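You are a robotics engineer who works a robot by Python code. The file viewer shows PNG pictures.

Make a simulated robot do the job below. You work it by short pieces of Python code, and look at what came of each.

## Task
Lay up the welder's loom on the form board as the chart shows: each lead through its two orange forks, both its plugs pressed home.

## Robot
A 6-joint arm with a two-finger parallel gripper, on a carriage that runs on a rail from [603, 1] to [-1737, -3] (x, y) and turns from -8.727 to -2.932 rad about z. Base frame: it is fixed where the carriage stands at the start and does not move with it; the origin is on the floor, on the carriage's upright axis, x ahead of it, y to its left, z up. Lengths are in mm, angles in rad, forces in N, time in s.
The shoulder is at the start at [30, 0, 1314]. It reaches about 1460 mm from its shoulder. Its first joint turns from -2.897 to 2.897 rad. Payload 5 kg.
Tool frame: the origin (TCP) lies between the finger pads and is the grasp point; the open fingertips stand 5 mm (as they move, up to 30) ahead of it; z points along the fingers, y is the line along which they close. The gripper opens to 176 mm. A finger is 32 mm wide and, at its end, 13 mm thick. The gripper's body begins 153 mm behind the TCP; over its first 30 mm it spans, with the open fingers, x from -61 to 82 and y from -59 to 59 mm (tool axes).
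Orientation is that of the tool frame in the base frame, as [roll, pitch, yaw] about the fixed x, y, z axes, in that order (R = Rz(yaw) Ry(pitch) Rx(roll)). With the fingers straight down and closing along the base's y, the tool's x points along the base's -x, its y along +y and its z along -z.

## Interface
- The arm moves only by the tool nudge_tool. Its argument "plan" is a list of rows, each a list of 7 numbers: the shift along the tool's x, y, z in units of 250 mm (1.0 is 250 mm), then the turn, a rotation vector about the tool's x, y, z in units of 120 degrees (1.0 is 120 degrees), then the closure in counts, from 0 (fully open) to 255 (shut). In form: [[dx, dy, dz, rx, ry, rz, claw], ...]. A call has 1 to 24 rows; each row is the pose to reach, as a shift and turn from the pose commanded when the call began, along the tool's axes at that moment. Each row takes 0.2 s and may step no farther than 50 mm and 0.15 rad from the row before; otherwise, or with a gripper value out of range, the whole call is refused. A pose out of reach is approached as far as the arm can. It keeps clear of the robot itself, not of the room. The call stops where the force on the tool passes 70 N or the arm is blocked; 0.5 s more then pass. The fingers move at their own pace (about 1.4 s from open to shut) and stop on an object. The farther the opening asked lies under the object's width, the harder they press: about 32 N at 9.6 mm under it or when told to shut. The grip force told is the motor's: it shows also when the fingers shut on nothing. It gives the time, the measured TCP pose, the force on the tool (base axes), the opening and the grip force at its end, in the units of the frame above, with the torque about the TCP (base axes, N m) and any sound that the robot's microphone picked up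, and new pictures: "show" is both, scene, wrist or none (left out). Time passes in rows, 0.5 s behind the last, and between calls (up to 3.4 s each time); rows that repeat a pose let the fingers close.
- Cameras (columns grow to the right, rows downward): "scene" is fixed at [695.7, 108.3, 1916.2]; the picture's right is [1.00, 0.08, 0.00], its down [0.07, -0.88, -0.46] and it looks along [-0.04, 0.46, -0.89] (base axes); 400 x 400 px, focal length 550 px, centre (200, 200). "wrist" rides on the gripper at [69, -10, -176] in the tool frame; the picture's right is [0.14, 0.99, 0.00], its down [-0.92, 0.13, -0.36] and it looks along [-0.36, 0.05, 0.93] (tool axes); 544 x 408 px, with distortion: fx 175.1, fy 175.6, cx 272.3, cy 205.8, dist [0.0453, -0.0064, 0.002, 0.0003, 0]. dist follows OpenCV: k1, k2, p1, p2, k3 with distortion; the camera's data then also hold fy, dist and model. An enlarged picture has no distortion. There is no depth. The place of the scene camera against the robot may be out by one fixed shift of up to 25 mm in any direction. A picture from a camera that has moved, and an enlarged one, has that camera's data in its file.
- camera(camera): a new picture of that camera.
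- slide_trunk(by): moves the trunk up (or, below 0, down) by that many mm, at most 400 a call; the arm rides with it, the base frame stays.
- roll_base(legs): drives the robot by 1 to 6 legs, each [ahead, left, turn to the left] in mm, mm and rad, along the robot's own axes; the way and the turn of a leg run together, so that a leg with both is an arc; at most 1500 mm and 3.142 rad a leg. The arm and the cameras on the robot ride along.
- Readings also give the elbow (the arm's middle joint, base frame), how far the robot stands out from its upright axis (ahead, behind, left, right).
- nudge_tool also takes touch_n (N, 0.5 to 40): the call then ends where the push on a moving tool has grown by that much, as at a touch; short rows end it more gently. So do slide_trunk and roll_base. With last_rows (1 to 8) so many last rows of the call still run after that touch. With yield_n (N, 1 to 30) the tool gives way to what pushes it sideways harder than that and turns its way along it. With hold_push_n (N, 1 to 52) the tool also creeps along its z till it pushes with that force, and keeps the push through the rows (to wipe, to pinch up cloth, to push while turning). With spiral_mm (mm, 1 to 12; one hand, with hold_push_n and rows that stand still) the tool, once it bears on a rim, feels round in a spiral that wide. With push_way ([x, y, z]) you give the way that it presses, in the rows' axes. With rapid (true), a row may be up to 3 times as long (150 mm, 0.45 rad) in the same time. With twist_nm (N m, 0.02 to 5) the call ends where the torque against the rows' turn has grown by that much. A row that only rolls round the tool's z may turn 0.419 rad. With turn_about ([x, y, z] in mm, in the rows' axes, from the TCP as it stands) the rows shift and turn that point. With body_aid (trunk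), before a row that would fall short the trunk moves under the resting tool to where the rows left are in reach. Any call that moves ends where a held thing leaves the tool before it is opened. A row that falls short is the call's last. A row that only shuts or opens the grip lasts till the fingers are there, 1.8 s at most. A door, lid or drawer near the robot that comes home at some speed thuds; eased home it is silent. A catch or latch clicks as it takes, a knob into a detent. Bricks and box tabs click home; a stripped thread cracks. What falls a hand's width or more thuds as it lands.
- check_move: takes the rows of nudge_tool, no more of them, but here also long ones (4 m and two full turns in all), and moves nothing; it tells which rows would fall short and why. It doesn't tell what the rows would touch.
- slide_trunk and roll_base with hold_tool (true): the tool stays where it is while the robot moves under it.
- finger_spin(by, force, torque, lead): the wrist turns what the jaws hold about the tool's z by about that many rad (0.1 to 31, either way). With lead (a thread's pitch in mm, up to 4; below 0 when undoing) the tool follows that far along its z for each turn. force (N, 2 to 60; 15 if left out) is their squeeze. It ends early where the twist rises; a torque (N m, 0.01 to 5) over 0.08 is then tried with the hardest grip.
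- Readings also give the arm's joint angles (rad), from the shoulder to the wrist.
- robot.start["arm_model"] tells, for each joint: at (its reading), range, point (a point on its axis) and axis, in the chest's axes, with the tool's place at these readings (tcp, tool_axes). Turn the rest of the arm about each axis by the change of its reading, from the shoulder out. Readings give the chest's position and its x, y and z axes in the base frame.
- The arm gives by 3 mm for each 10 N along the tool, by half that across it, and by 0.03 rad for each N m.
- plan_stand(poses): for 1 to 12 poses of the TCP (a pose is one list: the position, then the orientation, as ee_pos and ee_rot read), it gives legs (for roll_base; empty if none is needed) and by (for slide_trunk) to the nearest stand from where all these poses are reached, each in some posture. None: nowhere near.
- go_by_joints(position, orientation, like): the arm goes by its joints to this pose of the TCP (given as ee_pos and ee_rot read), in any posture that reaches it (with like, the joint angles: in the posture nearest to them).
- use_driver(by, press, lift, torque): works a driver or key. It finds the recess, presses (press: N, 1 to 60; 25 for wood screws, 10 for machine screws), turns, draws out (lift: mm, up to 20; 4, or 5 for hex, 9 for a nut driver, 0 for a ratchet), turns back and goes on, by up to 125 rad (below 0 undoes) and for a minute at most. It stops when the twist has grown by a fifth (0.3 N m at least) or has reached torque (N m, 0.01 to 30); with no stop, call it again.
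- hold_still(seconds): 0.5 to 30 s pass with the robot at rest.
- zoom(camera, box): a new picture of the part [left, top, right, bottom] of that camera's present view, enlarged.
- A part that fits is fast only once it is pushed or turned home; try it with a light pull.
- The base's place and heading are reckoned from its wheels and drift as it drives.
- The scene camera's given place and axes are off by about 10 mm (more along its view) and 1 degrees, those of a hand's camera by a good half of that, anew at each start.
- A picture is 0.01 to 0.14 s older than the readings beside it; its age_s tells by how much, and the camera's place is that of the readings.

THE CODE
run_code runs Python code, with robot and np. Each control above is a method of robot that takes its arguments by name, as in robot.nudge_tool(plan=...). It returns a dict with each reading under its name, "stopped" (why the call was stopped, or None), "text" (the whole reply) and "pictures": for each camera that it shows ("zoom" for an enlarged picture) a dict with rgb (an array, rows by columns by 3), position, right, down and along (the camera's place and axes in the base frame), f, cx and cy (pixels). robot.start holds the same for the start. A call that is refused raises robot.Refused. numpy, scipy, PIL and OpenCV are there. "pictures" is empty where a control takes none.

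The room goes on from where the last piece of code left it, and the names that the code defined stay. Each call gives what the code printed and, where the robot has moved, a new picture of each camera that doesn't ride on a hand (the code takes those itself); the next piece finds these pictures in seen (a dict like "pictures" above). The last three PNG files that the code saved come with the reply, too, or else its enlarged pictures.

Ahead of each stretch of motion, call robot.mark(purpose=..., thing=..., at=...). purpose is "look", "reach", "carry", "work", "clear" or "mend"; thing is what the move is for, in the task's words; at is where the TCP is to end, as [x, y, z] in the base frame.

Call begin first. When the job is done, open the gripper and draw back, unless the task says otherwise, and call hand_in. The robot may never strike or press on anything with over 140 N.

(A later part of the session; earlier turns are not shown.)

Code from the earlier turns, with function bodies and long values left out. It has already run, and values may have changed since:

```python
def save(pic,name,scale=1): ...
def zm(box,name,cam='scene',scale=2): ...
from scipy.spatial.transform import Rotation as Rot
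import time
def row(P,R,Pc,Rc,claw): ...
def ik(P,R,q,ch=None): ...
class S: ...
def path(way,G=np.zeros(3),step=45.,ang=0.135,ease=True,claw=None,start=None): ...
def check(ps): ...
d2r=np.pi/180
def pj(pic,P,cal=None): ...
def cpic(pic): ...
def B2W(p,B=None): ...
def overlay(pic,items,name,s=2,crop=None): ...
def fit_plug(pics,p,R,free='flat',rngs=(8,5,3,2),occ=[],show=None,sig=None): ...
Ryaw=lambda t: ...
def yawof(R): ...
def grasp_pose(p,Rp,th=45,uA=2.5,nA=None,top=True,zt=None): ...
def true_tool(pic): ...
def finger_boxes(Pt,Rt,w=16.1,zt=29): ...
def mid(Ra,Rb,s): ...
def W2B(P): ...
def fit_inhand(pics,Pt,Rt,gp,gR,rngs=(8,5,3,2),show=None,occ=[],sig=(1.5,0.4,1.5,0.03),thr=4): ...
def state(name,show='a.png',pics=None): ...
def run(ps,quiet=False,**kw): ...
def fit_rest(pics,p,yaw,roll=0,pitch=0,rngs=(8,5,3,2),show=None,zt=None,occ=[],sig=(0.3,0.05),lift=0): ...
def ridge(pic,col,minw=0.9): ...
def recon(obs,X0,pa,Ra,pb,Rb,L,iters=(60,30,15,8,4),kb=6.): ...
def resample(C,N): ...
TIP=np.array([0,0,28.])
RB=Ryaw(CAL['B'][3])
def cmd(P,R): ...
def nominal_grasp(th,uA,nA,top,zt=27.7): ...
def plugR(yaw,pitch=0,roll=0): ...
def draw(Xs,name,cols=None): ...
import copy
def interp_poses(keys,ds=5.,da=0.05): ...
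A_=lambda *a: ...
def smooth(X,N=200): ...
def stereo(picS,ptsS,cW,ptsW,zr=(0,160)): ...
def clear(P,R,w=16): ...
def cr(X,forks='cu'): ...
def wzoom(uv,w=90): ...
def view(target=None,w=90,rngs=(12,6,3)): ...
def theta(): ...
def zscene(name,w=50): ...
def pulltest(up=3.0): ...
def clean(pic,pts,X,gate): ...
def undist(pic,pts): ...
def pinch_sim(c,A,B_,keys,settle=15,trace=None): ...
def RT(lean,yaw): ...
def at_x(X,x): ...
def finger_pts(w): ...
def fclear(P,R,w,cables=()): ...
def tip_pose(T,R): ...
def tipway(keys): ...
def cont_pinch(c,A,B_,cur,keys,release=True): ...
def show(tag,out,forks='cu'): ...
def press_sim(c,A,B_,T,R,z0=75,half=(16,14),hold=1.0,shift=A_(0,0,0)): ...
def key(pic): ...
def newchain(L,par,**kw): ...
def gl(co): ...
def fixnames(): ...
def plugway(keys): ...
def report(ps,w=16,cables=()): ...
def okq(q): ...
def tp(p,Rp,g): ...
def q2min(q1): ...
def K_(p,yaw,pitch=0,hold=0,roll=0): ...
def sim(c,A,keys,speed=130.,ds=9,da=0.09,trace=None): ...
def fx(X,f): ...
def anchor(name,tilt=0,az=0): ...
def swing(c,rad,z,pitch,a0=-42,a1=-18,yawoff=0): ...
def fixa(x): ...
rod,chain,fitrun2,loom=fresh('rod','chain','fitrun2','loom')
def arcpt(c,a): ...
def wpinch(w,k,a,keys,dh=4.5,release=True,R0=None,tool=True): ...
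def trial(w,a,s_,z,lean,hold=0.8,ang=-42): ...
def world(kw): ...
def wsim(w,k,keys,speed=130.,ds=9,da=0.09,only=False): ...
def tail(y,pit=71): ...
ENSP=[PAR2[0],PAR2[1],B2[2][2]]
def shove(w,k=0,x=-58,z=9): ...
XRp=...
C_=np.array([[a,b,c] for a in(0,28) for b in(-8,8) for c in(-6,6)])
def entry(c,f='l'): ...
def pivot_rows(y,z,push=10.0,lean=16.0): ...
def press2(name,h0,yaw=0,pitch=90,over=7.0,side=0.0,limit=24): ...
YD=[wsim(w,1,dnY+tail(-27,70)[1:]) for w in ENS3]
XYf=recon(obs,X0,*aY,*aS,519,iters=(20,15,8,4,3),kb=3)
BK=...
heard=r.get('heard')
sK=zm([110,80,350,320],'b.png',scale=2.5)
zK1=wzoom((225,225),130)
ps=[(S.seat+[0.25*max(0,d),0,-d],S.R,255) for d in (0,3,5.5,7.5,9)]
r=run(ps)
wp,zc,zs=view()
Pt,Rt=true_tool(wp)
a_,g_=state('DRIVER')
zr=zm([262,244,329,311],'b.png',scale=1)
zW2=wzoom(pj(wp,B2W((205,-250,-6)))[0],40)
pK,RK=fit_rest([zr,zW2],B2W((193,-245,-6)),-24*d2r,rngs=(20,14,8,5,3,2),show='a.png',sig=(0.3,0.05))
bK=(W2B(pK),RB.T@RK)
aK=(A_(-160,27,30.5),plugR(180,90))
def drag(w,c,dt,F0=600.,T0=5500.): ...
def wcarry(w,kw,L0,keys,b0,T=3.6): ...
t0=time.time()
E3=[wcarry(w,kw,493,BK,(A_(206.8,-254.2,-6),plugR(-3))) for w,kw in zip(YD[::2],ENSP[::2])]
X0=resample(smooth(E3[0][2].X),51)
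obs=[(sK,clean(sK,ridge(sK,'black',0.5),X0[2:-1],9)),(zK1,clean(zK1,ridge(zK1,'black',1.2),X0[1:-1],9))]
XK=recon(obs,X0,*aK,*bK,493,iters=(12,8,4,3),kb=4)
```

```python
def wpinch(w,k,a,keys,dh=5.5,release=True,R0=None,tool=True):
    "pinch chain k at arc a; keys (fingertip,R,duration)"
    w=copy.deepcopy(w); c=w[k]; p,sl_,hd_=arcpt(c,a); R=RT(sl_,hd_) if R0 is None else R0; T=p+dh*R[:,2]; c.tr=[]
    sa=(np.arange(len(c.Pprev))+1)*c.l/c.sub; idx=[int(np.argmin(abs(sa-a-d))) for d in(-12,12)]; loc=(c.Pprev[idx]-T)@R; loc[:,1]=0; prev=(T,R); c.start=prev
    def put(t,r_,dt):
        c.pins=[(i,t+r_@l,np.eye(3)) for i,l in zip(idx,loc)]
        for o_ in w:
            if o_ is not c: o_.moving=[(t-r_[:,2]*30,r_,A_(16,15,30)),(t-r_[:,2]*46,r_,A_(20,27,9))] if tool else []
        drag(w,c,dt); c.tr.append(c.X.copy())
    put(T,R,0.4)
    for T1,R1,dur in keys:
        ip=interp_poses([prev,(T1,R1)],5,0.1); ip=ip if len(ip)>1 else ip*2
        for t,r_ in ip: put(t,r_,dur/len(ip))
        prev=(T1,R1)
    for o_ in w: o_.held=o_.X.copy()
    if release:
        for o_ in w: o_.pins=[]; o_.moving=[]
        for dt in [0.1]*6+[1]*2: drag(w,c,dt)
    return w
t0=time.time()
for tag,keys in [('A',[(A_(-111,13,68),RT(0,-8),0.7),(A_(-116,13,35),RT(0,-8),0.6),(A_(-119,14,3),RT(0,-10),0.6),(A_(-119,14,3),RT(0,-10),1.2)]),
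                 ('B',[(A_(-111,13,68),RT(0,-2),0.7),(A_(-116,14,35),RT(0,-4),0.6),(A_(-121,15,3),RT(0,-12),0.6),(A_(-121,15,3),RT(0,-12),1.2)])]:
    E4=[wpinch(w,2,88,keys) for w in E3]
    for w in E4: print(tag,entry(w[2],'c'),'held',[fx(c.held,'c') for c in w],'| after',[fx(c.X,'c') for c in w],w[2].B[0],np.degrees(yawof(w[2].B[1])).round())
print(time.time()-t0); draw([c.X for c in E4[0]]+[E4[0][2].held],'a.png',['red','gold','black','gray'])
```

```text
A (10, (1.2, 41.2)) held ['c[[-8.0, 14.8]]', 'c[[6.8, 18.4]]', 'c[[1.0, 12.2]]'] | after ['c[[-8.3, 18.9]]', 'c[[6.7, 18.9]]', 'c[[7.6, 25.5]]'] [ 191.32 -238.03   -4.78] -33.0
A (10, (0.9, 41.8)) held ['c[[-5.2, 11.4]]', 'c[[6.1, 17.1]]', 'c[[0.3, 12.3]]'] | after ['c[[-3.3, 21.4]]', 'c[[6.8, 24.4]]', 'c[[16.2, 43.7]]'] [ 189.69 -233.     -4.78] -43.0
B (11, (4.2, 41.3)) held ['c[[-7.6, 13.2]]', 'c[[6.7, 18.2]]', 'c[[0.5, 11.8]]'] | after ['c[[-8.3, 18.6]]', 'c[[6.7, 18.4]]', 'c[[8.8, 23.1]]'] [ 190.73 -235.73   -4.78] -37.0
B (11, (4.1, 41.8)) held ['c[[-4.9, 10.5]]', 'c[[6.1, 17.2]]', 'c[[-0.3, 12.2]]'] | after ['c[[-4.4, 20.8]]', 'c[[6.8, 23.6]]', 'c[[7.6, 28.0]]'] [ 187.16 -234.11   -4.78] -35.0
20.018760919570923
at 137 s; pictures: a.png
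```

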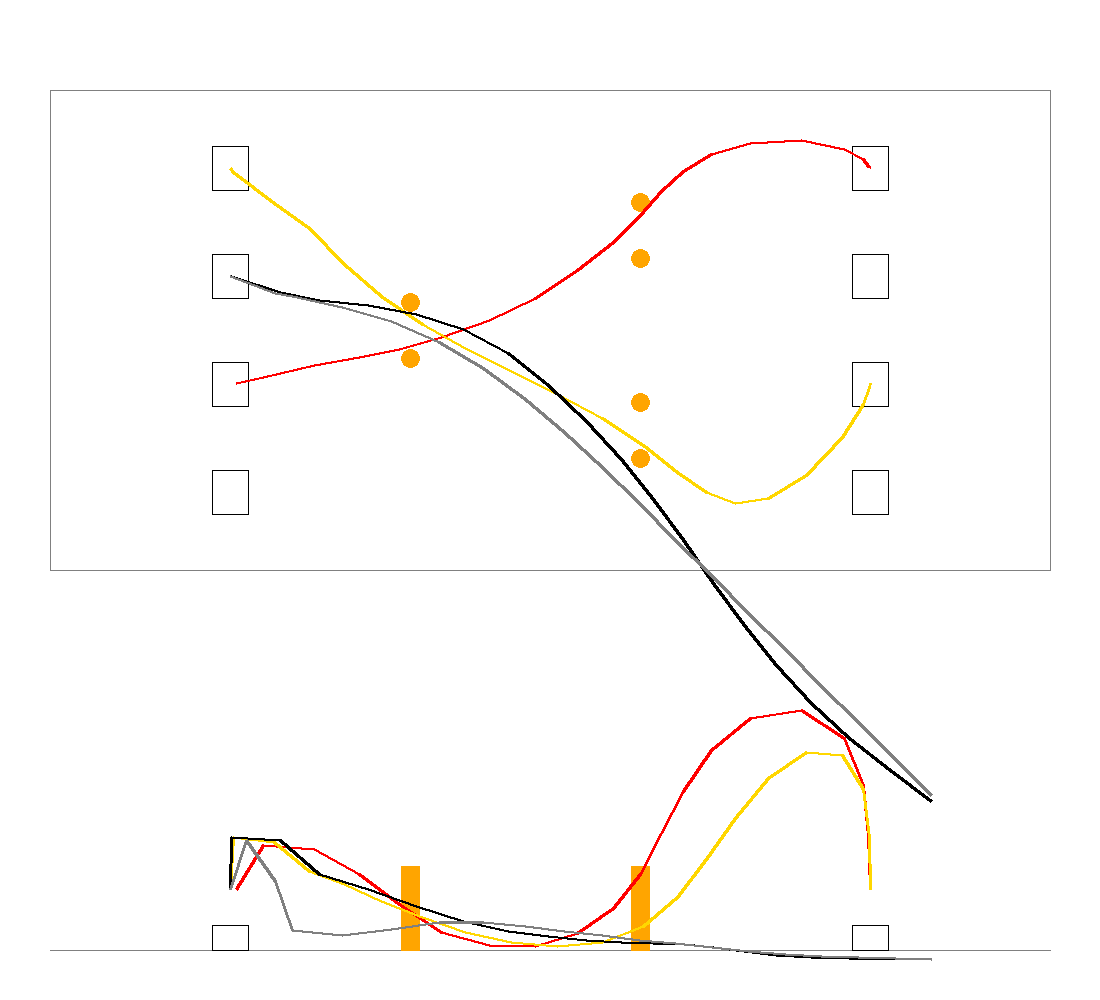

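```python
t0=time.time()
for tag,a,keys in [('C',88,[(A_(-111,13,68),RT(0,-5),0.7),(A_(-116,14,35),RT(0,-8),0.6),(A_(-121,15,3),RT(0,-20),0.6),(A_(-121,15,3),RT(0,-20),1.2)]),
                 ('D',80,[(A_(-116,14,66),RT(0,-5),0.7),(A_(-119,14,35),RT(0,-8),0.6),(A_(-123,15,3),RT(0,-18),0.6),(A_(-123,15,3),RT(0,-18),1.2)]),
                 ('E',88,[(A_(-111,13,68),RT(0,-5),0.7),(A_(-116,13,35),RT(0,-8),0.6),(A_(-123,12,3),RT(0,-16),0.6),(A_(-123,12,3),RT(0,-16),1.2)])]:
    E4=[wpinch(w,2,a,keys) for w in E3]
    for w in E4: print(tag,entry(w[2],'c'),'held',[fx(c.held,'c') for c in w],'| after',[fx(c.X,'c') for c in w],w[2].B[0],np.degrees(yawof(w[2].B[1])).round())
print(time.time()-t0); draw([c.X for c in E4[0]]+[E4[0][2].held,E4[1][2].X],'a.png',['red','gold','black','gray','blue'])
```

```text
C (10, (2.2, 41.2)) held ['c[[-7.5, 12.0]]', 'c[[6.7, 19.0]]', 'c[[-0.8, 11.9]]'] | after ['c[[-8.3, 18.7]]', 'c[[7.3, 18.7]]', 'c[[1.3, 21.1]]'] [ 190.53 -237.63   -4.78] -31.0
C (11, (2.2, 41.8)) held ['c[[-7.0, 10.3]]', 'c[[6.1, 17.5]]', 'c[[-3.2, 12.6]]'] | after ['c[[-5.3, 21.2]]', 'c[[6.7, 23.8]]', 'c[[7.9, 28.5]]'] [ 188.55 -234.05   -4.78] -36.0
D (10, (4.1, 43.8)) held ['c[[-7.9, 14.5]]', 'c[[6.7, 19.1]]', 'c[[-0.2, 13.1]]'] | after ['c[[-8.4, 19.1]]', 'c[[7.2, 18.6]]', 'c[[8.2, 23.5]]'] [ 192.77 -238.4    -4.78] -35.0
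D (9, (0.3, 41.4)) held ['c[[-7.0, 11.7]]', 'c[[6.1, 17.7]]', 'c[[-1.7, 12.8]]'] | after ['c[[-5.5, 21.3]]', 'c[[6.7, 23.9]]', 'c[[7.5, 28.5]]'] [ 191.45 -237.32   -4.78] -36.0
E (10, (2.0, 41.2)) held ['c[[-7.6, 10.6]]', 'c[[6.7, 19.8]]', 'c[[-1.5, 11.4]]'] | after ['c[[-8.5, 18.2]]', 'c[[6.7, 18.2]]', 'c[[8.7, 22.9]]'] [ 190.31 -235.95   -4.78] -35.0
E (11, (1.9, 41.8)) held ['c[[-7.1, 8.1]]', 'c[[6.2, 19.2]]', 'c[[-4.4, 11.2]]'] | after ['c[[-5.0, 21.4]]', 'c[[6.8, 24.1]]', 'c[[7.9, 28.7]]'] [ 187.39 -234.71   -4.78] -34.0
28.91590452194214
at 137 s; pictures: a.png
```

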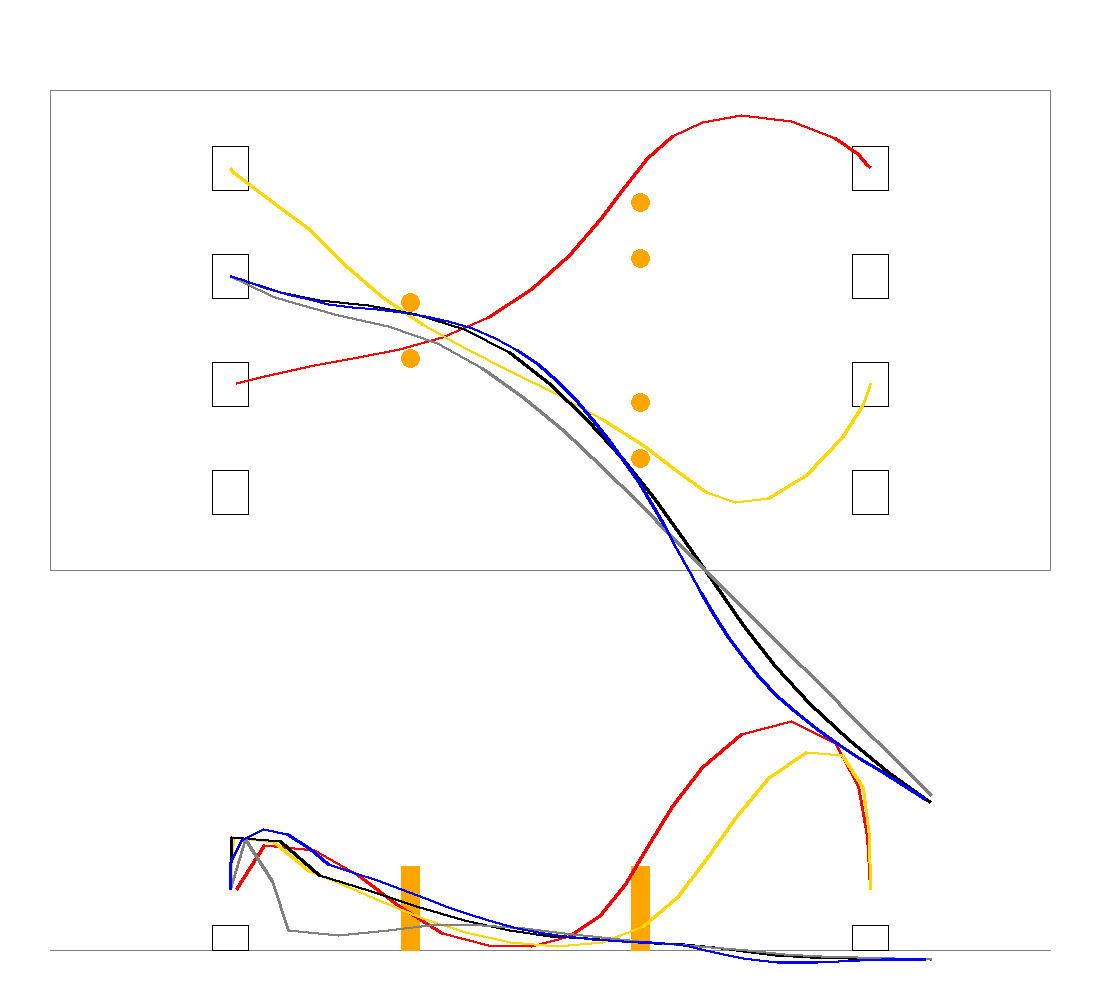

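```python
fixnames()
S.off=(A_(2.0,0.3,0.3),np.eye(3))
RA=RT(4,-34); TA0=A_(-107.5,-1.5,72)+5.8*RA[:,2]
Pseat=S.seat-[0,0,1.0]; R0_=S.R.copy(); Ttip=W2B(Pseat+S.off[0]+R0_@TIP); R0b=RB.T@R0_
way=tipway([(Ttip-20*R0b[:,2]+[0,0,7],R0b),(A_(-178,26,68),mid(R0b,RA,0.35)),(A_(-146,17,95),mid(R0b,RA,0.8)),(TA0+[-3,3,22],RA),(TA0,RA)])
ps0=[((S.P+Pseat)/2,R0_,255),(Pseat,R0_,255),(Pseat,R0_,213),(Pseat,R0_,213)]
ps=path(way,G=TIP,step=30,ang=0.125,start=(Pseat,R0_)); ps=[(p_,r_,213 if i<len(ps)-3 else 222) for i,(p_,r_,c_) in enumerate(ps)]
cl_=[fclear(p_+S.off[0],r_,29,[smooth(E3[0][2].X),XRp,XYf]) for p_,r_,c_ in ps]; print([[float(v) for v in c_.values()] for c_ in cl_])
assert min(min(c_.values()) for c_ in cl_)>5 and check(ps).startswith('every')
robot.mark(purpose='clear',thing='black plug in DRIVER',at=[float(v) for v in ps[1][0]])
r=run(ps0,quiet=True)
robot.mark(purpose='reach',thing='black lead at the top of its bend',at=[float(v) for v in ps[-1][0]])
r=run(ps)
wp,zc,zs=view(); Pt,Rt=true_tool(wp); print(W2B(Pt+Rt@TIP)); save(wp,'w.png',2); zP=wzoom((272,215),130); save(zP,'a.png',2); s1=zm([120,105,210,195],'b.png',scale=2)
```

```text
[[92.1, 18.2, 12.5, 27.3, 26.8], [97.8, 36.4, 16.0, 33.6, 29.8], [98.8, 47.6, 18.1, 36.9, 32.3], [97.5, 57.1, 20.4, 39.8, 35.6], [95.6, 67.5, 23.6, 43.3, 39.8], [91.7, 78.5, 27.2, 46.5, 44.2], [85.5, 87.8, 29.8, 48.9, 47.7], [76.3, 92.6, 29.3, 48.0, 49.3], [58.1, 92.1, 24.6, 44.1, 52.1], [38.6, 78.4, 14.4, 32.7, 45.4], [26.0, 65.1, 10.7, 19.6, 33.1]]
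t 140.8 pos [554.3, 759.8, 926.7] rot [3.142, -0.07, 2.548] F [-0.1, 0.3, 0.5] M [0.0, 0.01, -0.02] w 22.8 gf 0.2 q [-0.169, 0.648, 0.0, 1.728, 0.103, 0.756, 1.681] | stopped: None
    {"joints allow a turn about the tool's z of": [1.222, -4.712]}
   off cmd [ 0.87 -1.01 -0.56] [-0.01  0.02 -0.09]
view: n 640 med 0.25 inl 0.85 dv [ 1.81 -0.39 -1.49  0.22 -2.73  0.92]
true-cmd [2.08 0.25 1.52] [ 0.69  1.01 -3.65] true-read [1.21 1.26 2.08]
[-107.78   -1.3    67.44]
at 141 s; pictures: scene, w.png, a.png, b.png
```

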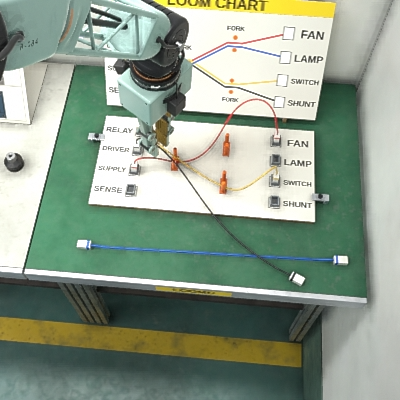

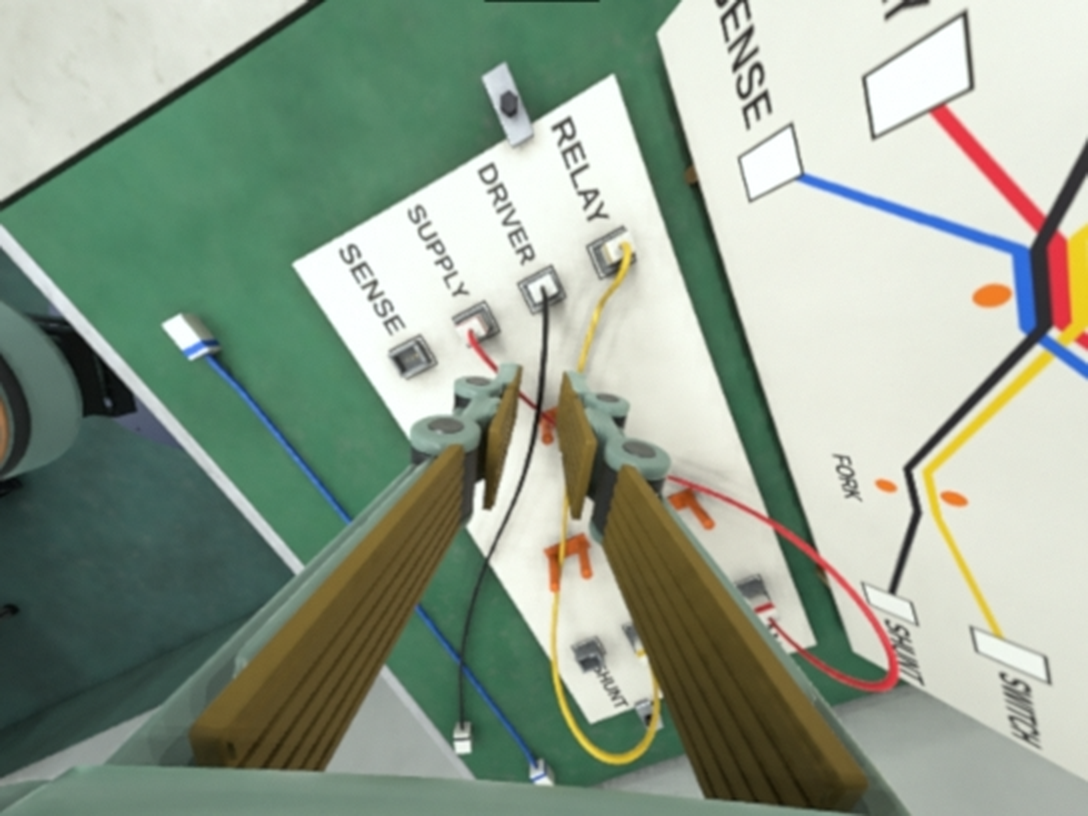

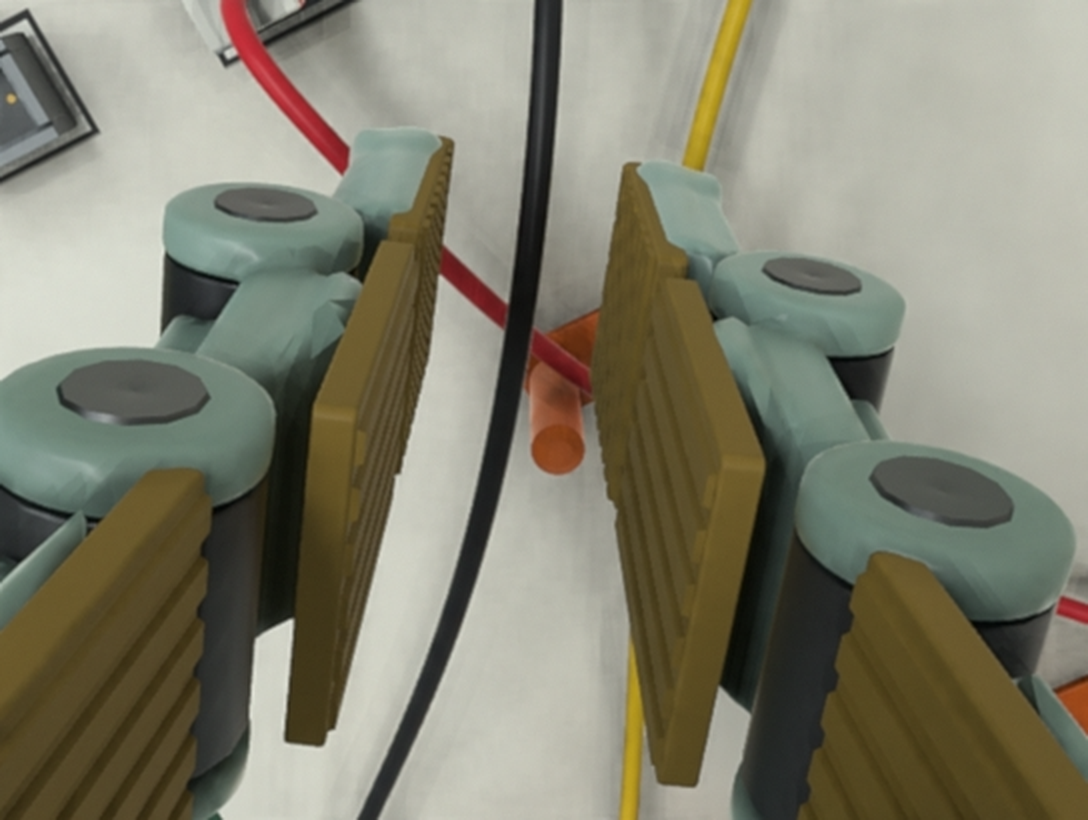

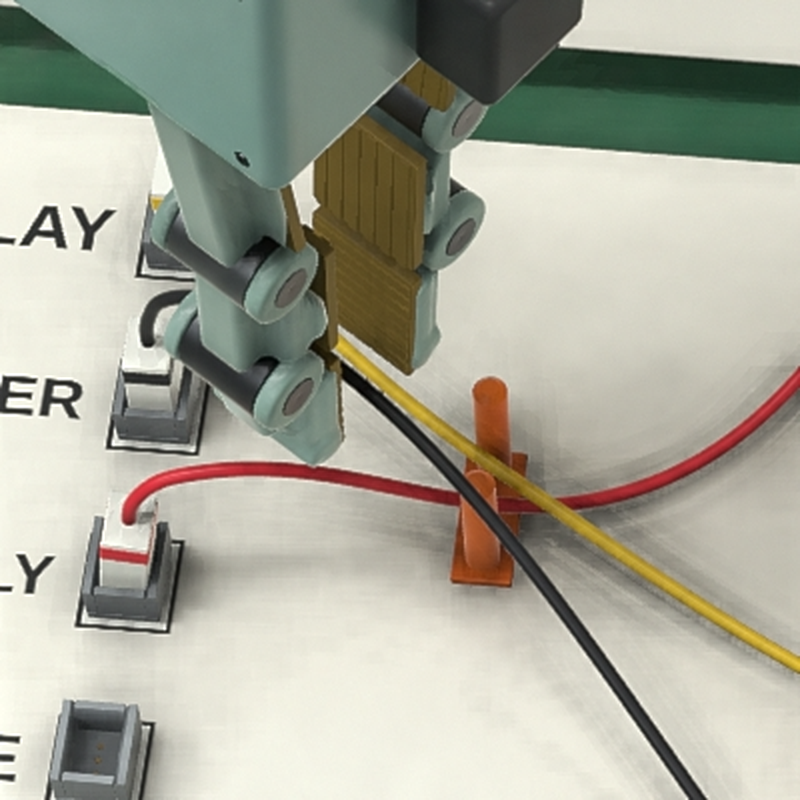

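```python
pw=ridge(zP,'black',2.0); pw=pw[(pw[:,0]>170)&(pw[:,0]<290)]; pw=pw[abs(pw[:,0]-np.interp(pw[:,1],[0,100,200,300,408],[274,268,253,227,186]))<8]
pS=ridge(s1,'black',1.2); pS=pS[(pS[:,0]>174)&(pS[:,1]>180)]; pS=pS[np.argsort(pS[:,0])][::10]
St=stereo(s1,pS,cpic(zP),pw,(30,100)); print(St.round(1)); print(((B2W(St)-Pt)@Rt).round(1)[:4])
print(stereo(sK,ridge(sK,'black',0.5)[[ (45<u<80 and 90<v<115) for u,v in ridge(sK,'black',0.5)]][::4],cpic(zP),pw,(30,100)).round(1))
```

```text
[[-101.7   -4.8   72. ]
 [ -97.6   -7.4   69.5]
 [ -92.3  -11.3   68. ]
 [ -89.6  -13.3   67. ]
 [ -84.3  -17.1   65.5]
 [ -79.   -21.2   63.5]
 [ -75.8  -23.4   62. ]
 [ -73.2  -25.7   59.5]
 [ -70.   -27.9   58. ]
 [ -65.1  -32.3   56.5]
 [ -61.4  -35.3   53.5]
 [ -58.3  -37.9   51.5]
 [ -55.6  -39.9   49.5]
 [ -54.   -41.7   49. ]
 [ -50.8  -44.2   46. ]
 [ -47.1  -47.3   43. ]
 [ -43.9  -50.4   41. ]
 [ -40.1  -53.7   38.5]
 [ -35.9  -57.    33. ]
 [ -32.1  -60.9   30.5]
 [ -28.7  -64.9   30. ]]
[[ -6.6   0.5  23. ]
 [-11.7   0.6  25.1]
 [-18.3   0.5  26.1]
 [-21.8   0.3  26.9]]
[[-138.9   17.4   83.5]
 [-137.6   17.4   67.5]
 [-131.1   12.2   73.5]
 [-126.8    9.8   73. ]
 [-121.     7.4   75. ]
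 [-115.4    4.2   73.5]]
at 141 s; pictures: none, as the robot has not moved
```

```python
S.off=(A_(2.0,-0.3,1.0),np.eye(3))
kB=[(A_(-111,13,68),RT(1,-6)),(A_(-116,14,37),RT(0,-8)),(A_(-121,15,3.2),RT(0,-19))]
ps=path(tipway(kB),G=TIP,step=13,ang=0.11); ps=[(p_,r_,255) for p_,r_,c_ in ps]
assert check(ps).startswith('every'); print(len(ps),[(W2B(p_+S.off[0]+r_@TIP).round().tolist(),float(fclear(p_+S.off[0],r_,4)['posts'])) for p_,r_,c_ in ps])
robot.mark(purpose='work',thing='press the black lead down into the centre fork',at=[float(v) for v in ps[-1][0]])
r=run([(S.P,S.R,255)]*2+ps)
wp,zc,zs=view(); Pt,Rt=true_tool(wp); print(W2B(Pt+Rt@TIP)); save(wp,'w.png',2); save(wzoom((272,225),150),'a.png',2); s2=zm([110,80,350,320],'b.png',scale=2.5)
```

```text
11 [([-108.0, 1.0, 67.0], 31.3), ([-108.0, 5.0, 68.0], 31.5), ([-109.0, 9.0, 68.0], 32.2), ([-110.0, 11.0, 68.0], 33.1), ([-111.0, 13.0, 68.0], 34.1), ([-113.0, 14.0, 58.0], 28.7), ([-115.0, 14.0, 45.0], 24.7), ([-117.0, 14.0, 33.0], 25.3), ([-118.0, 14.0, 21.0], 26.9), ([-120.0, 15.0, 9.0], 24.5), ([-121.0, 15.0, 3.0], 23.9)]
t 144.0 pos [539.7, 778.8, 862.6] rot [-3.14, -0.001, 2.813] F [0.0, -0.5, 1.5] M [0.02, 0.0, 0.0] w 3.2 gf 31.5 q [-0.223, 0.733, 0.0, 1.716, 0.002, 0.695, 1.545] | stopped: None
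    {"joints allow a turn about the tool's z of": [1.396, -4.538]}
   off cmd [ 1.08  0.04 -1.01] [-0.07  0.08  0.1 ]
view: n 296 med 0.38 inl 0.89 dv [ 1.77 -0.41  0.04 -1.87 -7.08 -0.71]
true-cmd [ 2.7  -0.55 -0.19] [ 0.28  1.09 -0.35] true-read [ 1.62 -0.59  0.82]
[-120.33   14.76    2.01]
at 145 s; pictures: scene, w.png, a.png, b.png
```

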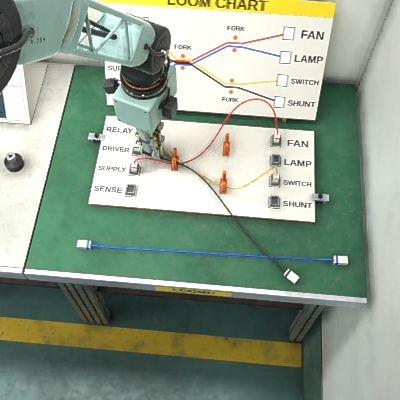

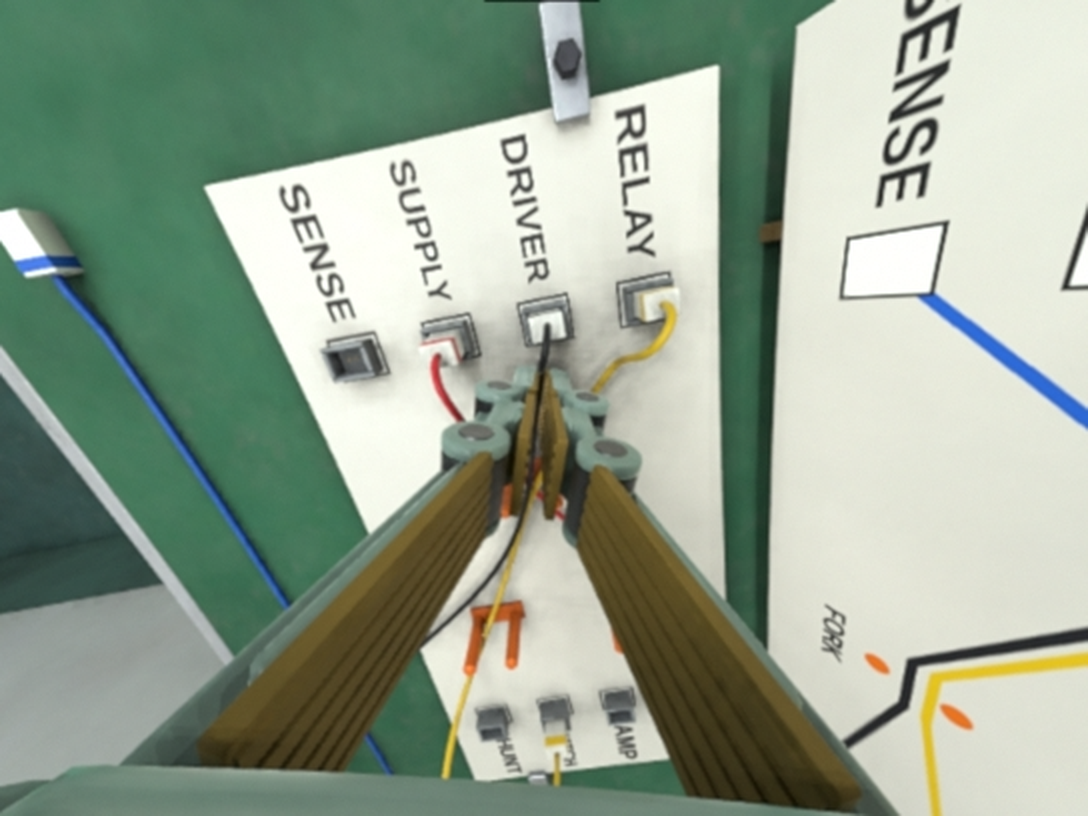

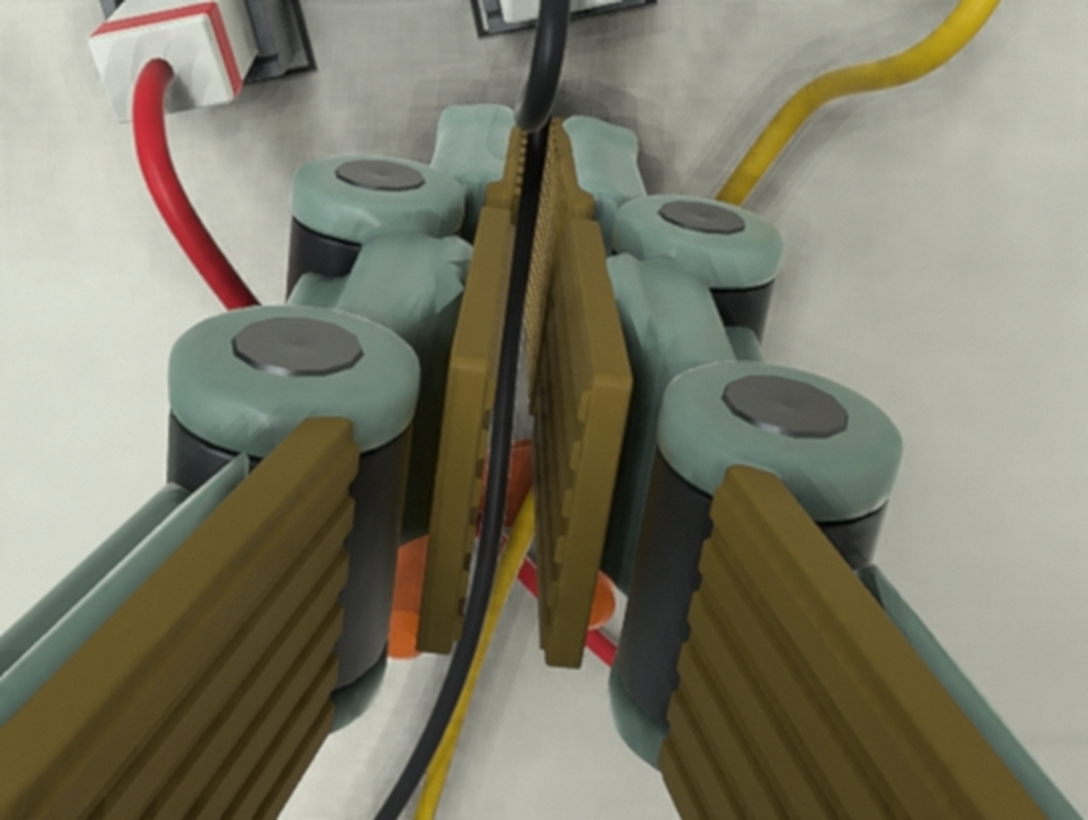

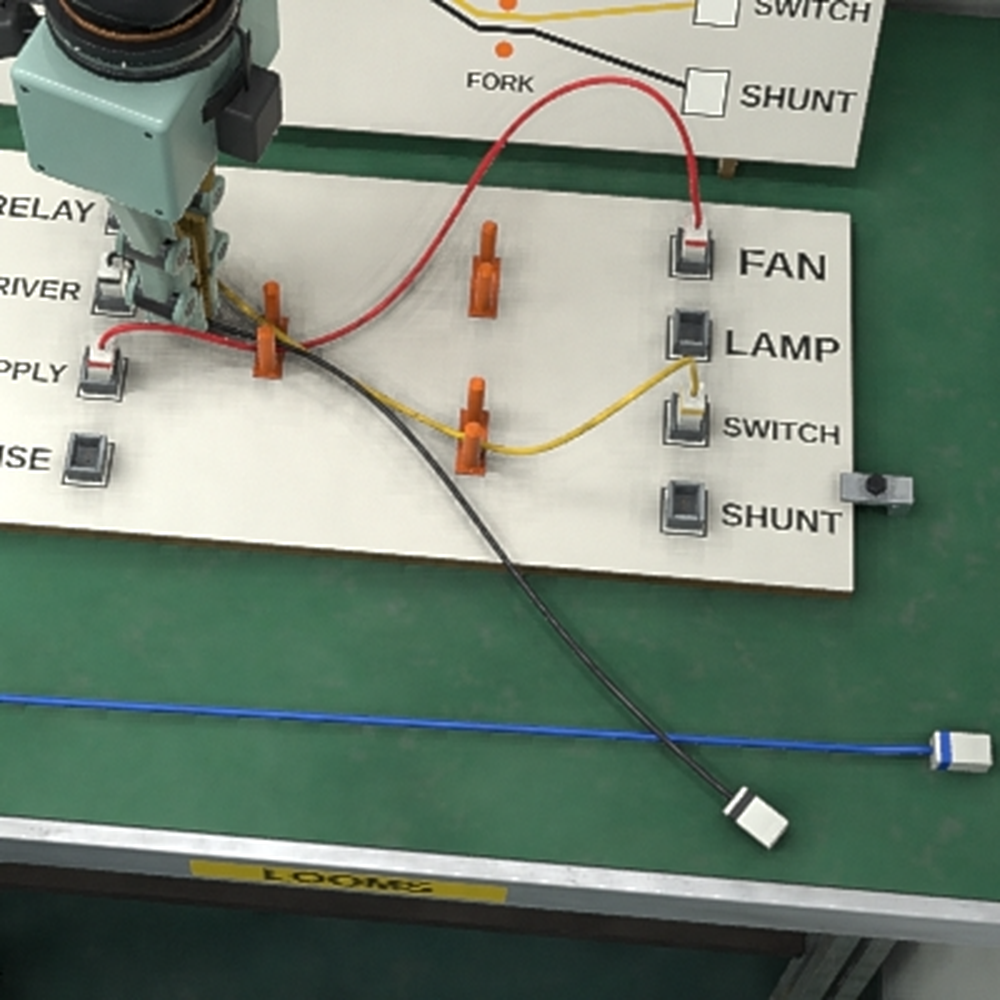

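```python
fixnames()
zr=zm([258,242,325,309],'b.png',scale=1)
pK,RK=fit_rest([zr],B2W((187,-239,-6)),-38*d2r,rngs=(20,14,8,5,3,2),show='a.png',sig=(0.1,0.03)); print(W2B(pK))
S.off=(A_(1.8,-0.8,0.3),np.eye(3)); ywK=np.degrees(yawof(RK))
XKs=E4[0][2].X
for yw in (ywK,ywK+8):
    Pg,Rg=grasp_pose(pK,RB@plugR(yw),55,3,7.0,False,zt=27.7); print(yw,clear(Pg,Rg,29),fclear(Pg,Rg,29,[XYf,XKs]),ik(Pg,Rg,A_(0,.85,0,2,-1.3,.9,2.6))[0])
Pg,Rg=cmd(*grasp_pose(pK,RB@plugR(ywK+4),55,3,7.0,False,zt=27.7)); pre=Pg-25*Rg[:,2]+[0,0,28]
T,R=A_(-120.5,14.8,2.5),RT(0,-19)
way=tipway([(T+[2,-1,30],R),(T+[12,-6,72],R),(A_(-55,-45,94),mid(R,RB.T@Rg,0.25)),(A_(70,-165,85),mid(R,RB.T@Rg,0.7))])+[(pre+Rg@TIP,Rg)]
ps=path(way,G=TIP,step=42); ps=[(p_,r_,c_) for (p_,r_,_),c_ in zip(ps,[235,235,228,220]+[213]*20)]
report(ps,20,[XYf,XRp,XKs])
```

```text
plug [851.66 523.65 830.24] yaw,roll,pitch [-36.95  20.63   0.8 ] [(309, 0.28)]
[ 189.7  -240.22   -3.17]
-36.95469749950715 {'chart': 219, 'wall': 134, 'posts': 30, 'board': 41, 'table': 6} {'posts': np.float64(136.8), 'board': np.float64(61.6), 'cab0': np.float64(8.3), 'cab1': np.float64(9.5)} [-0.08  0.88  0.    1.85 -1.18  1.07  2.67]
-28.954697499507148 {'chart': 245, 'wall': 135, 'posts': 58, 'board': 41, 'table': 6} {'posts': np.float64(134.8), 'board': np.float64(65.3), 'cab0': np.float64(24.2), 'cab1': np.float64(9.1)} [-0.08  0.85  0.    1.94 -1.33  1.    2.72]
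[-119.   14.   25.] 235 {'chart': 104, 'wall': 376, 'posts': 27, 'board': 25, 'table': 37} {'cab0': -1.1, 'cab1': -0.1, 'cab2': 3.0} [-0.22  1.71  0.    0.72  1.55]
[-112.   11.   66.] 235 {'chart': 120, 'wall': 369, 'posts': 32, 'board': 66, 'table': 78} {'cab0': 27.7, 'cab1': 22.3, 'cab2': 15.1} [-0.21  1.69  0.    0.79  1.54]
[-90.  -8.  86.] 228 {'chart': 145, 'wall': 366, 'posts': 46, 'board': 85, 'table': 97} {'cab0': 54.1, 'cab1': 41.9, 'cab2': 44.0} [-0.23  1.69 -0.14  0.82  1.67]
[-60. -40.  94.] 220 {'chart': 176, 'wall': 359, 'posts': 49, 'board': 90, 'table': 102} {'cab0': 72.4, 'cab1': 65.8, 'cab2': 69.0} [-0.23  1.73 -0.29  0.84  1.81]
[-29. -71.  93.] 213 {'chart': 201, 'wall': 350, 'posts': 67, 'board': 88, 'table': 100} {'cab0': 84.1, 'cab1': 90.4, 'cab2': 84.7} [-0.23  1.77 -0.44  0.85  1.94]
[   2. -103.   92.] 213 {'chart': 223, 'wall': 336, 'posts': 63, 'board': 85, 'table': 97} {'cab0': 71.1, 'cab1': 115.1, 'cab2': 86.5} [-0.22  1.81 -0.59  0.87  2.07]
[  33. -134.   89.] 213 {'chart': 235, 'wall': 305, 'posts': 59, 'board': 80, 'table': 92} {'cab0': 53.5, 'cab1': 140.5, 'cab2': 82.2} [-0.21  1.84 -0.72  0.9   2.2 ]
[  66. -162.   85.] 213 {'chart': 244, 'wall': 272, 'posts': 78, 'board': 80, 'table': 87} {'cab0': 53.1, 'cab1': 141.4, 'cab2': 75.6} [-0.2   1.87 -0.85  0.94  2.32]
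[ 101. -187.   79.] 213 {'chart': 249, 'wall': 238, 'posts': 93, 'board': 83, 'table': 80} {'cab0': 49.3, 'cab1': 132.2, 'cab2': 69.0} [-0.18  1.89 -0.96  0.97  2.42]
[ 136. -210.   68.] 213 {'chart': 248, 'wall': 204, 'posts': 107, 'board': 88, 'table': 68} {'cab0': 56.9, 'cab1': 131.7, 'cab2': 58.4} [-0.15  1.9  -1.06  1.01  2.51]
[ 170. -230.   55.] 213 {'chart': 244, 'wall': 170, 'posts': 78, 'board': 85, 'table': 55} {'cab0': 55.4, 'cab1': 129.1, 'cab2': 44.9} [-0.12  1.9  -1.15  1.05  2.6 ]
[ 186. -238.   49.] 213 {'chart': 242, 'wall': 154, 'posts': 62, 'board': 84, 'table': 48} {'cab0': 40.4, 'cab1': 127.3, 'cab2': 38.9} [-0.11  1.89 -1.19  1.07  2.63]
every row is in reach
at 145 s; pictures: scene, b.png, a.png
```

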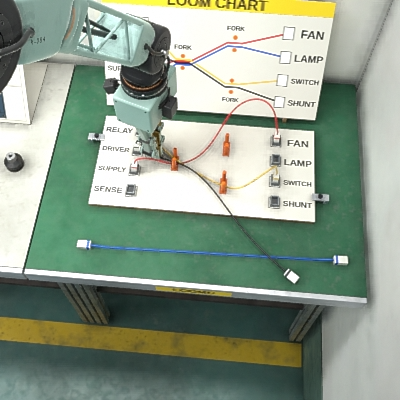

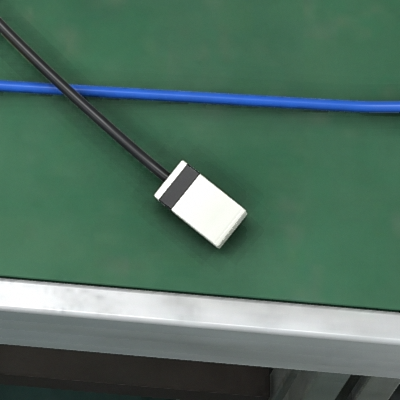

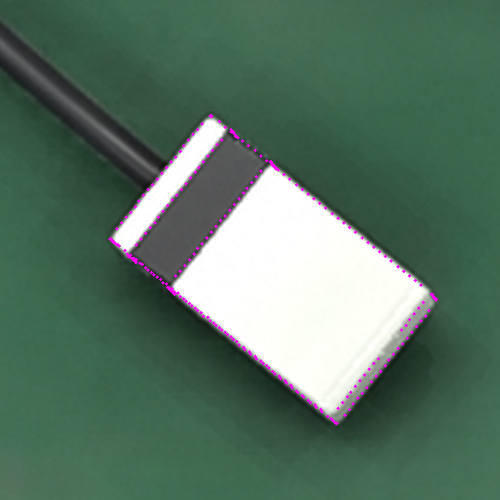

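```python
Pg,Rg=cmd(*grasp_pose(pK-[0,0,1.5],RB@plugR(ywK+2,0,5),55,3,7.0,False,zt=27.7)); pre=Pg-25*Rg[:,2]+[0,0,28]
way=tipway([(T+[2,-1,30],R),(T+[12,-6,72],R),(A_(-55,-45,94),mid(R,RB.T@Rg,0.25)),(A_(70,-165,85),mid(R,RB.T@Rg,0.7))])+[(pre+Rg@TIP,Rg)]
ps=path(way,G=TIP,step=42); ps=[(p_,r_,c_) for (p_,r_,_),c_ in zip(ps,[235,235,228,220,213]+[207]*20)]; assert check(ps).startswith('every')
robot.mark(purpose='clear',thing='black lead',at=[float(v) for v in ps[1][0]])
r=run([(S.P,S.R,235)]+ps[:2],quiet=True)
robot.mark(purpose='reach',thing='right plug of the black lead',at=[float(v) for v in Pg])
r=run(ps[2:])
wp,zc,zs=view(pK); Pt,Rt=true_tool(wp); save(wp,'w.png',2)
zr=zm([258,242,325,309],'b.png',scale=2); zp=wzoom(pj(wp,pK+[11,-8,0])[0],50)
pp,RR_,info=fit_plug([zp,zr],pK,RK,'6',rngs=(22,14,8,5,3,2),occ=finger_boxes(Pt,Rt,w=33),show='a.png',sig=[5,5,3,.2,.2,.2])
print(W2B(pp),np.degrees(Rot.from_matrix(RB.T@RR_).as_euler('xyz')),info); print(W2B(C_@RR_.T+pp))
```

```text
t 149.3 pos [825.0, 534.0, 896.2] rot [2.987, 0.949, 2.409] F [0.0, -0.3, 0.5] M [-0.03, -0.02, -0.03] w 32.6 gf 0.1 q [-0.108, 0.796, 0.0, 1.929, -1.23, 1.045, 2.765] | stopped: None
    {"joints allow a turn about the tool's z of": [0.175, -5.76]}
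   off cmd [-0.7  -3.01 -0.42] [0.29 0.16 0.15]
view: n 20 med 0.05 inl 1.0 dv [ 0.27  0.72  0.01 -2.4  -0.9   2.5 ]
true-cmd [ 0.21 -3.23  0.4 ] [ 6.3  -2.08  2.86] true-read [ 0.91 -0.23  0.81]
[ 192.21 -241.76   -3.36] [ 19.17   1.6  -37.66] {'n': 426, 'med': 0.74}
[[ 188.61 -246.04  -11.65]
 [ 186.46 -249.36   -0.32]
 [ 197.96 -234.17   -6.4 ]
 [ 195.81 -237.48    4.93]
 [ 210.77 -263.14  -12.43]
 [ 208.61 -266.46   -1.1 ]
 [ 220.12 -251.27   -7.18]
 [ 217.96 -254.58    4.15]]
at 149 s; pictures: scene, w.png, b.png, a.png
```

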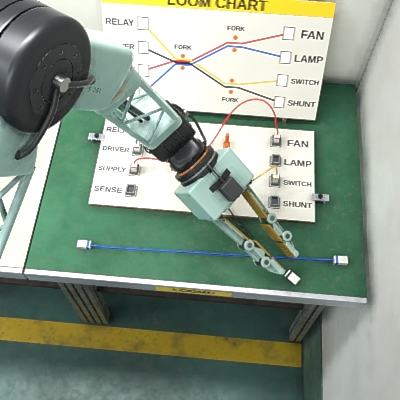

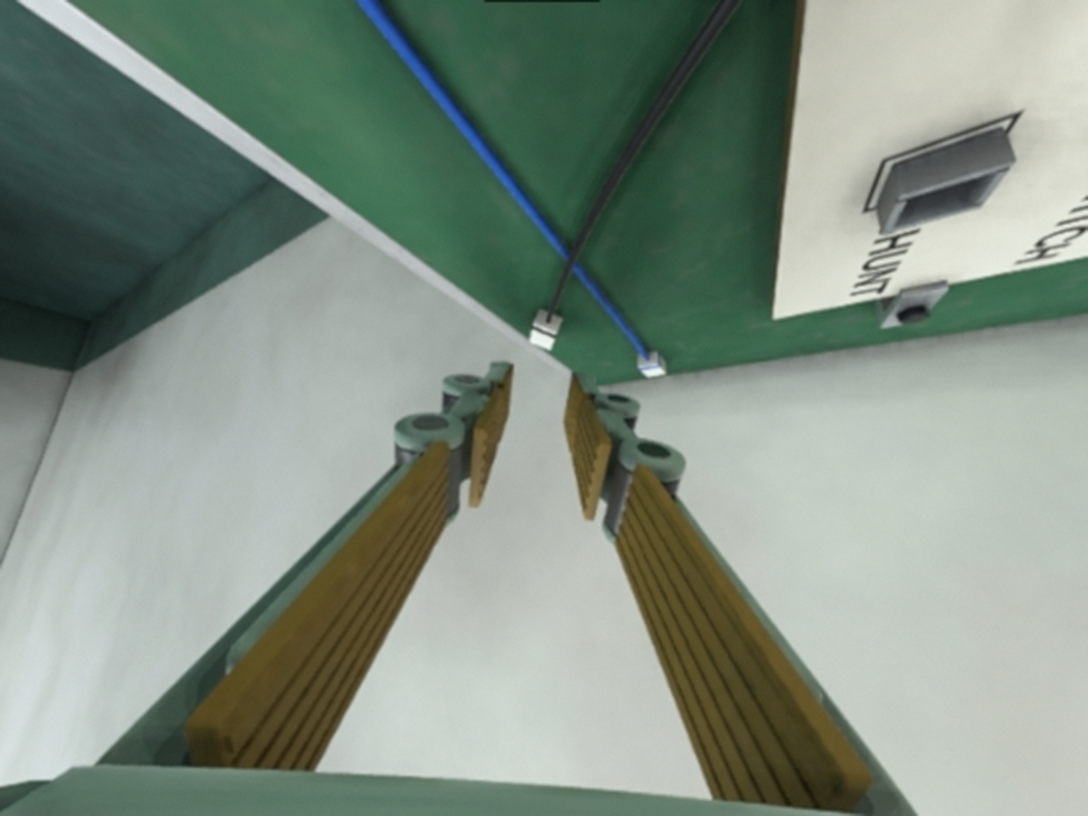

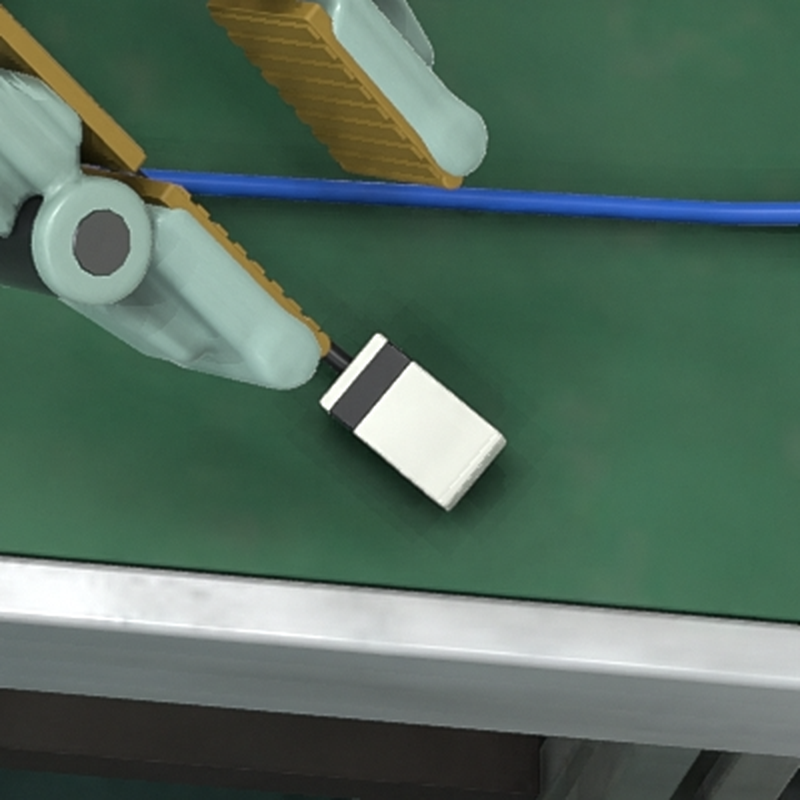

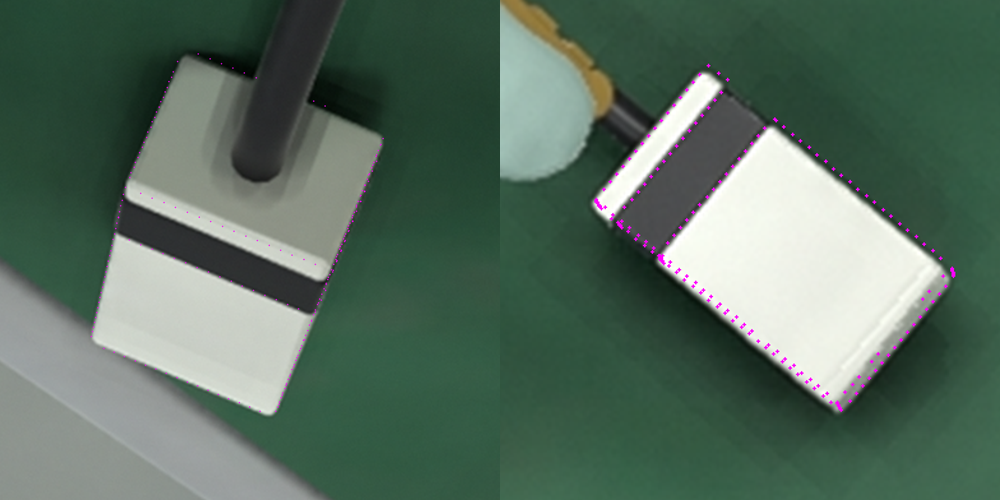

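```python
S.off=(A_(0.8,-1.8,0.2),Rot.from_rotvec([0.003,-0.002,0.001]).as_matrix())
edge=A_(188.6,-246.2,-12)
for rl in (10,8,6):
    Rp=plugR(-37.7,0,rl); pc=edge+Rp@[0,8+2.0,6]
    Pg,Rg=cmd(*grasp_pose(B2W(pc),RB@Rp,55,3.6,7.0,False,zt=27.7)); q,e=ik(Pg,Rg,np.array(S.last['joint angles']))
    print(rl,pc,q[6],clear(Pg+S.off[0],Rg,33),fclear(Pg+S.off[0],Rg,33,[XYf]),robot.check_move(plan=[row(Pg,Rg,S.P,S.R,213)])['text'][:60])
Hb=W2B(finger_pts(33)@Rg.T+Pg+S.off[0]); print(Hb[:,2].min())
```

```text
10 [ 193.99 -239.23   -4.35] 2.923189967708246 {'chart': 234, 'wall': 131, 'posts': 34, 'board': 39, 'table': 2} {'posts': np.float64(141.0), 'board': np.float64(69.0), 'cab0': np.float64(15.6)} every row is in reach
8 [ 194.15 -239.03   -4.67] 2.86682403675204 {'chart': 232, 'wall': 130, 'posts': 32, 'board': 40, 'table': 3} {'posts': np.float64(140.6), 'board': np.float64(66.7), 'cab0': np.float64(13.1)} every row is in reach
6 [ 194.3  -238.83   -4.99] 2.8114187190284894 {'chart': 229, 'wall': 129, 'posts': 30, 'board': 40, 'table': 3} {'posts': np.float64(140.1), 'board': np.float64(64.4), 'cab0': np.float64(11.2)} every row is in reach
-9.622403292233683
at 149 s; pictures: scene
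```

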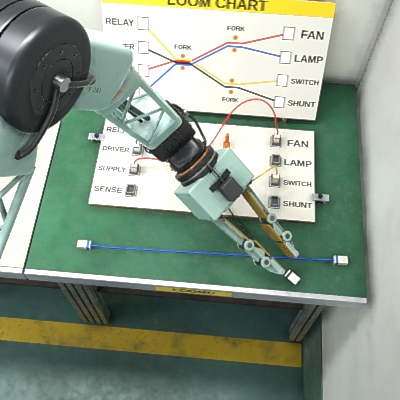

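```python
Rp=plugR(-37.7,0,10); pc=edge+Rp@[0,8+1.8,6]
Pg,Rg=cmd(*grasp_pose(B2W(pc),RB@Rp,55,3.9,7.0,False,zt=27.7))
ps=path([(Pg-7*Rg[:,2]+[0,0,11],Rg),(Pg,Rg)],step=15,ang=0.11,claw=212); assert check(ps).startswith('every')
r=run(ps+[(Pg,Rg,255)]*2)
wp,zc,zs=view(); Pt,Rt=true_tool(wp); zr=zm([258,242,325,309],'b.png',scale=2)
S.gp,S.gR=nominal_grasp(55,3.9,7.0,False)
a_,g_=fit_inhand([zc,zr],Pt,Rt,S.gp,S.gR,rngs=(14,8,5,3,2),show='a.png',sig=(1.5,0.4,1.5,0.05)); print('A in plug',g_.T@([16,0,27.7]-a_)+[0,0,6],'theta',np.degrees(np.arctan2(g_[2,0],-g_[2,2])),'plug',W2B(Pt+Rt@a_))
```

```text
t 152.2 pos [847.9, 524.7, 856.0] rot [2.846, 0.944, 2.242] F [0.4, 0.5, 0.3] M [0.0, 0.0, 0.0] w 15.9 gf 31.2 q [-0.079, 0.86, 0.0, 1.918, -1.297, 1.033, 2.923] | stopped: None
    {'mean force': [0.09, 0.16, 0.08], "joints allow a turn about the tool's z of": [0.0, -5.934]}
   off cmd [ 0.89 -1.87  0.69] [-0.13 -0.24 -0.06]
view: n 18 med 0.04 inl 1.0 dv [ 0.34  0.52 -0.15 -1.39  0.08  1.27]
true-cmd [ 1.56 -1.68  0.82] [ 0.2  -6.01 -0.95] true-read [0.67 0.19 0.13]
in hand: change [-0.26 -0.   -0.63] 1.75 deg [(144, np.float64(0.39)), (143, np.float64(0.62))]
A in plug [7.44 0.   3.55] theta 56.74836579341084 plug [ 194.38 -239.21   -3.17]
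at 152 s; pictures: scene, b.png, a.png
```

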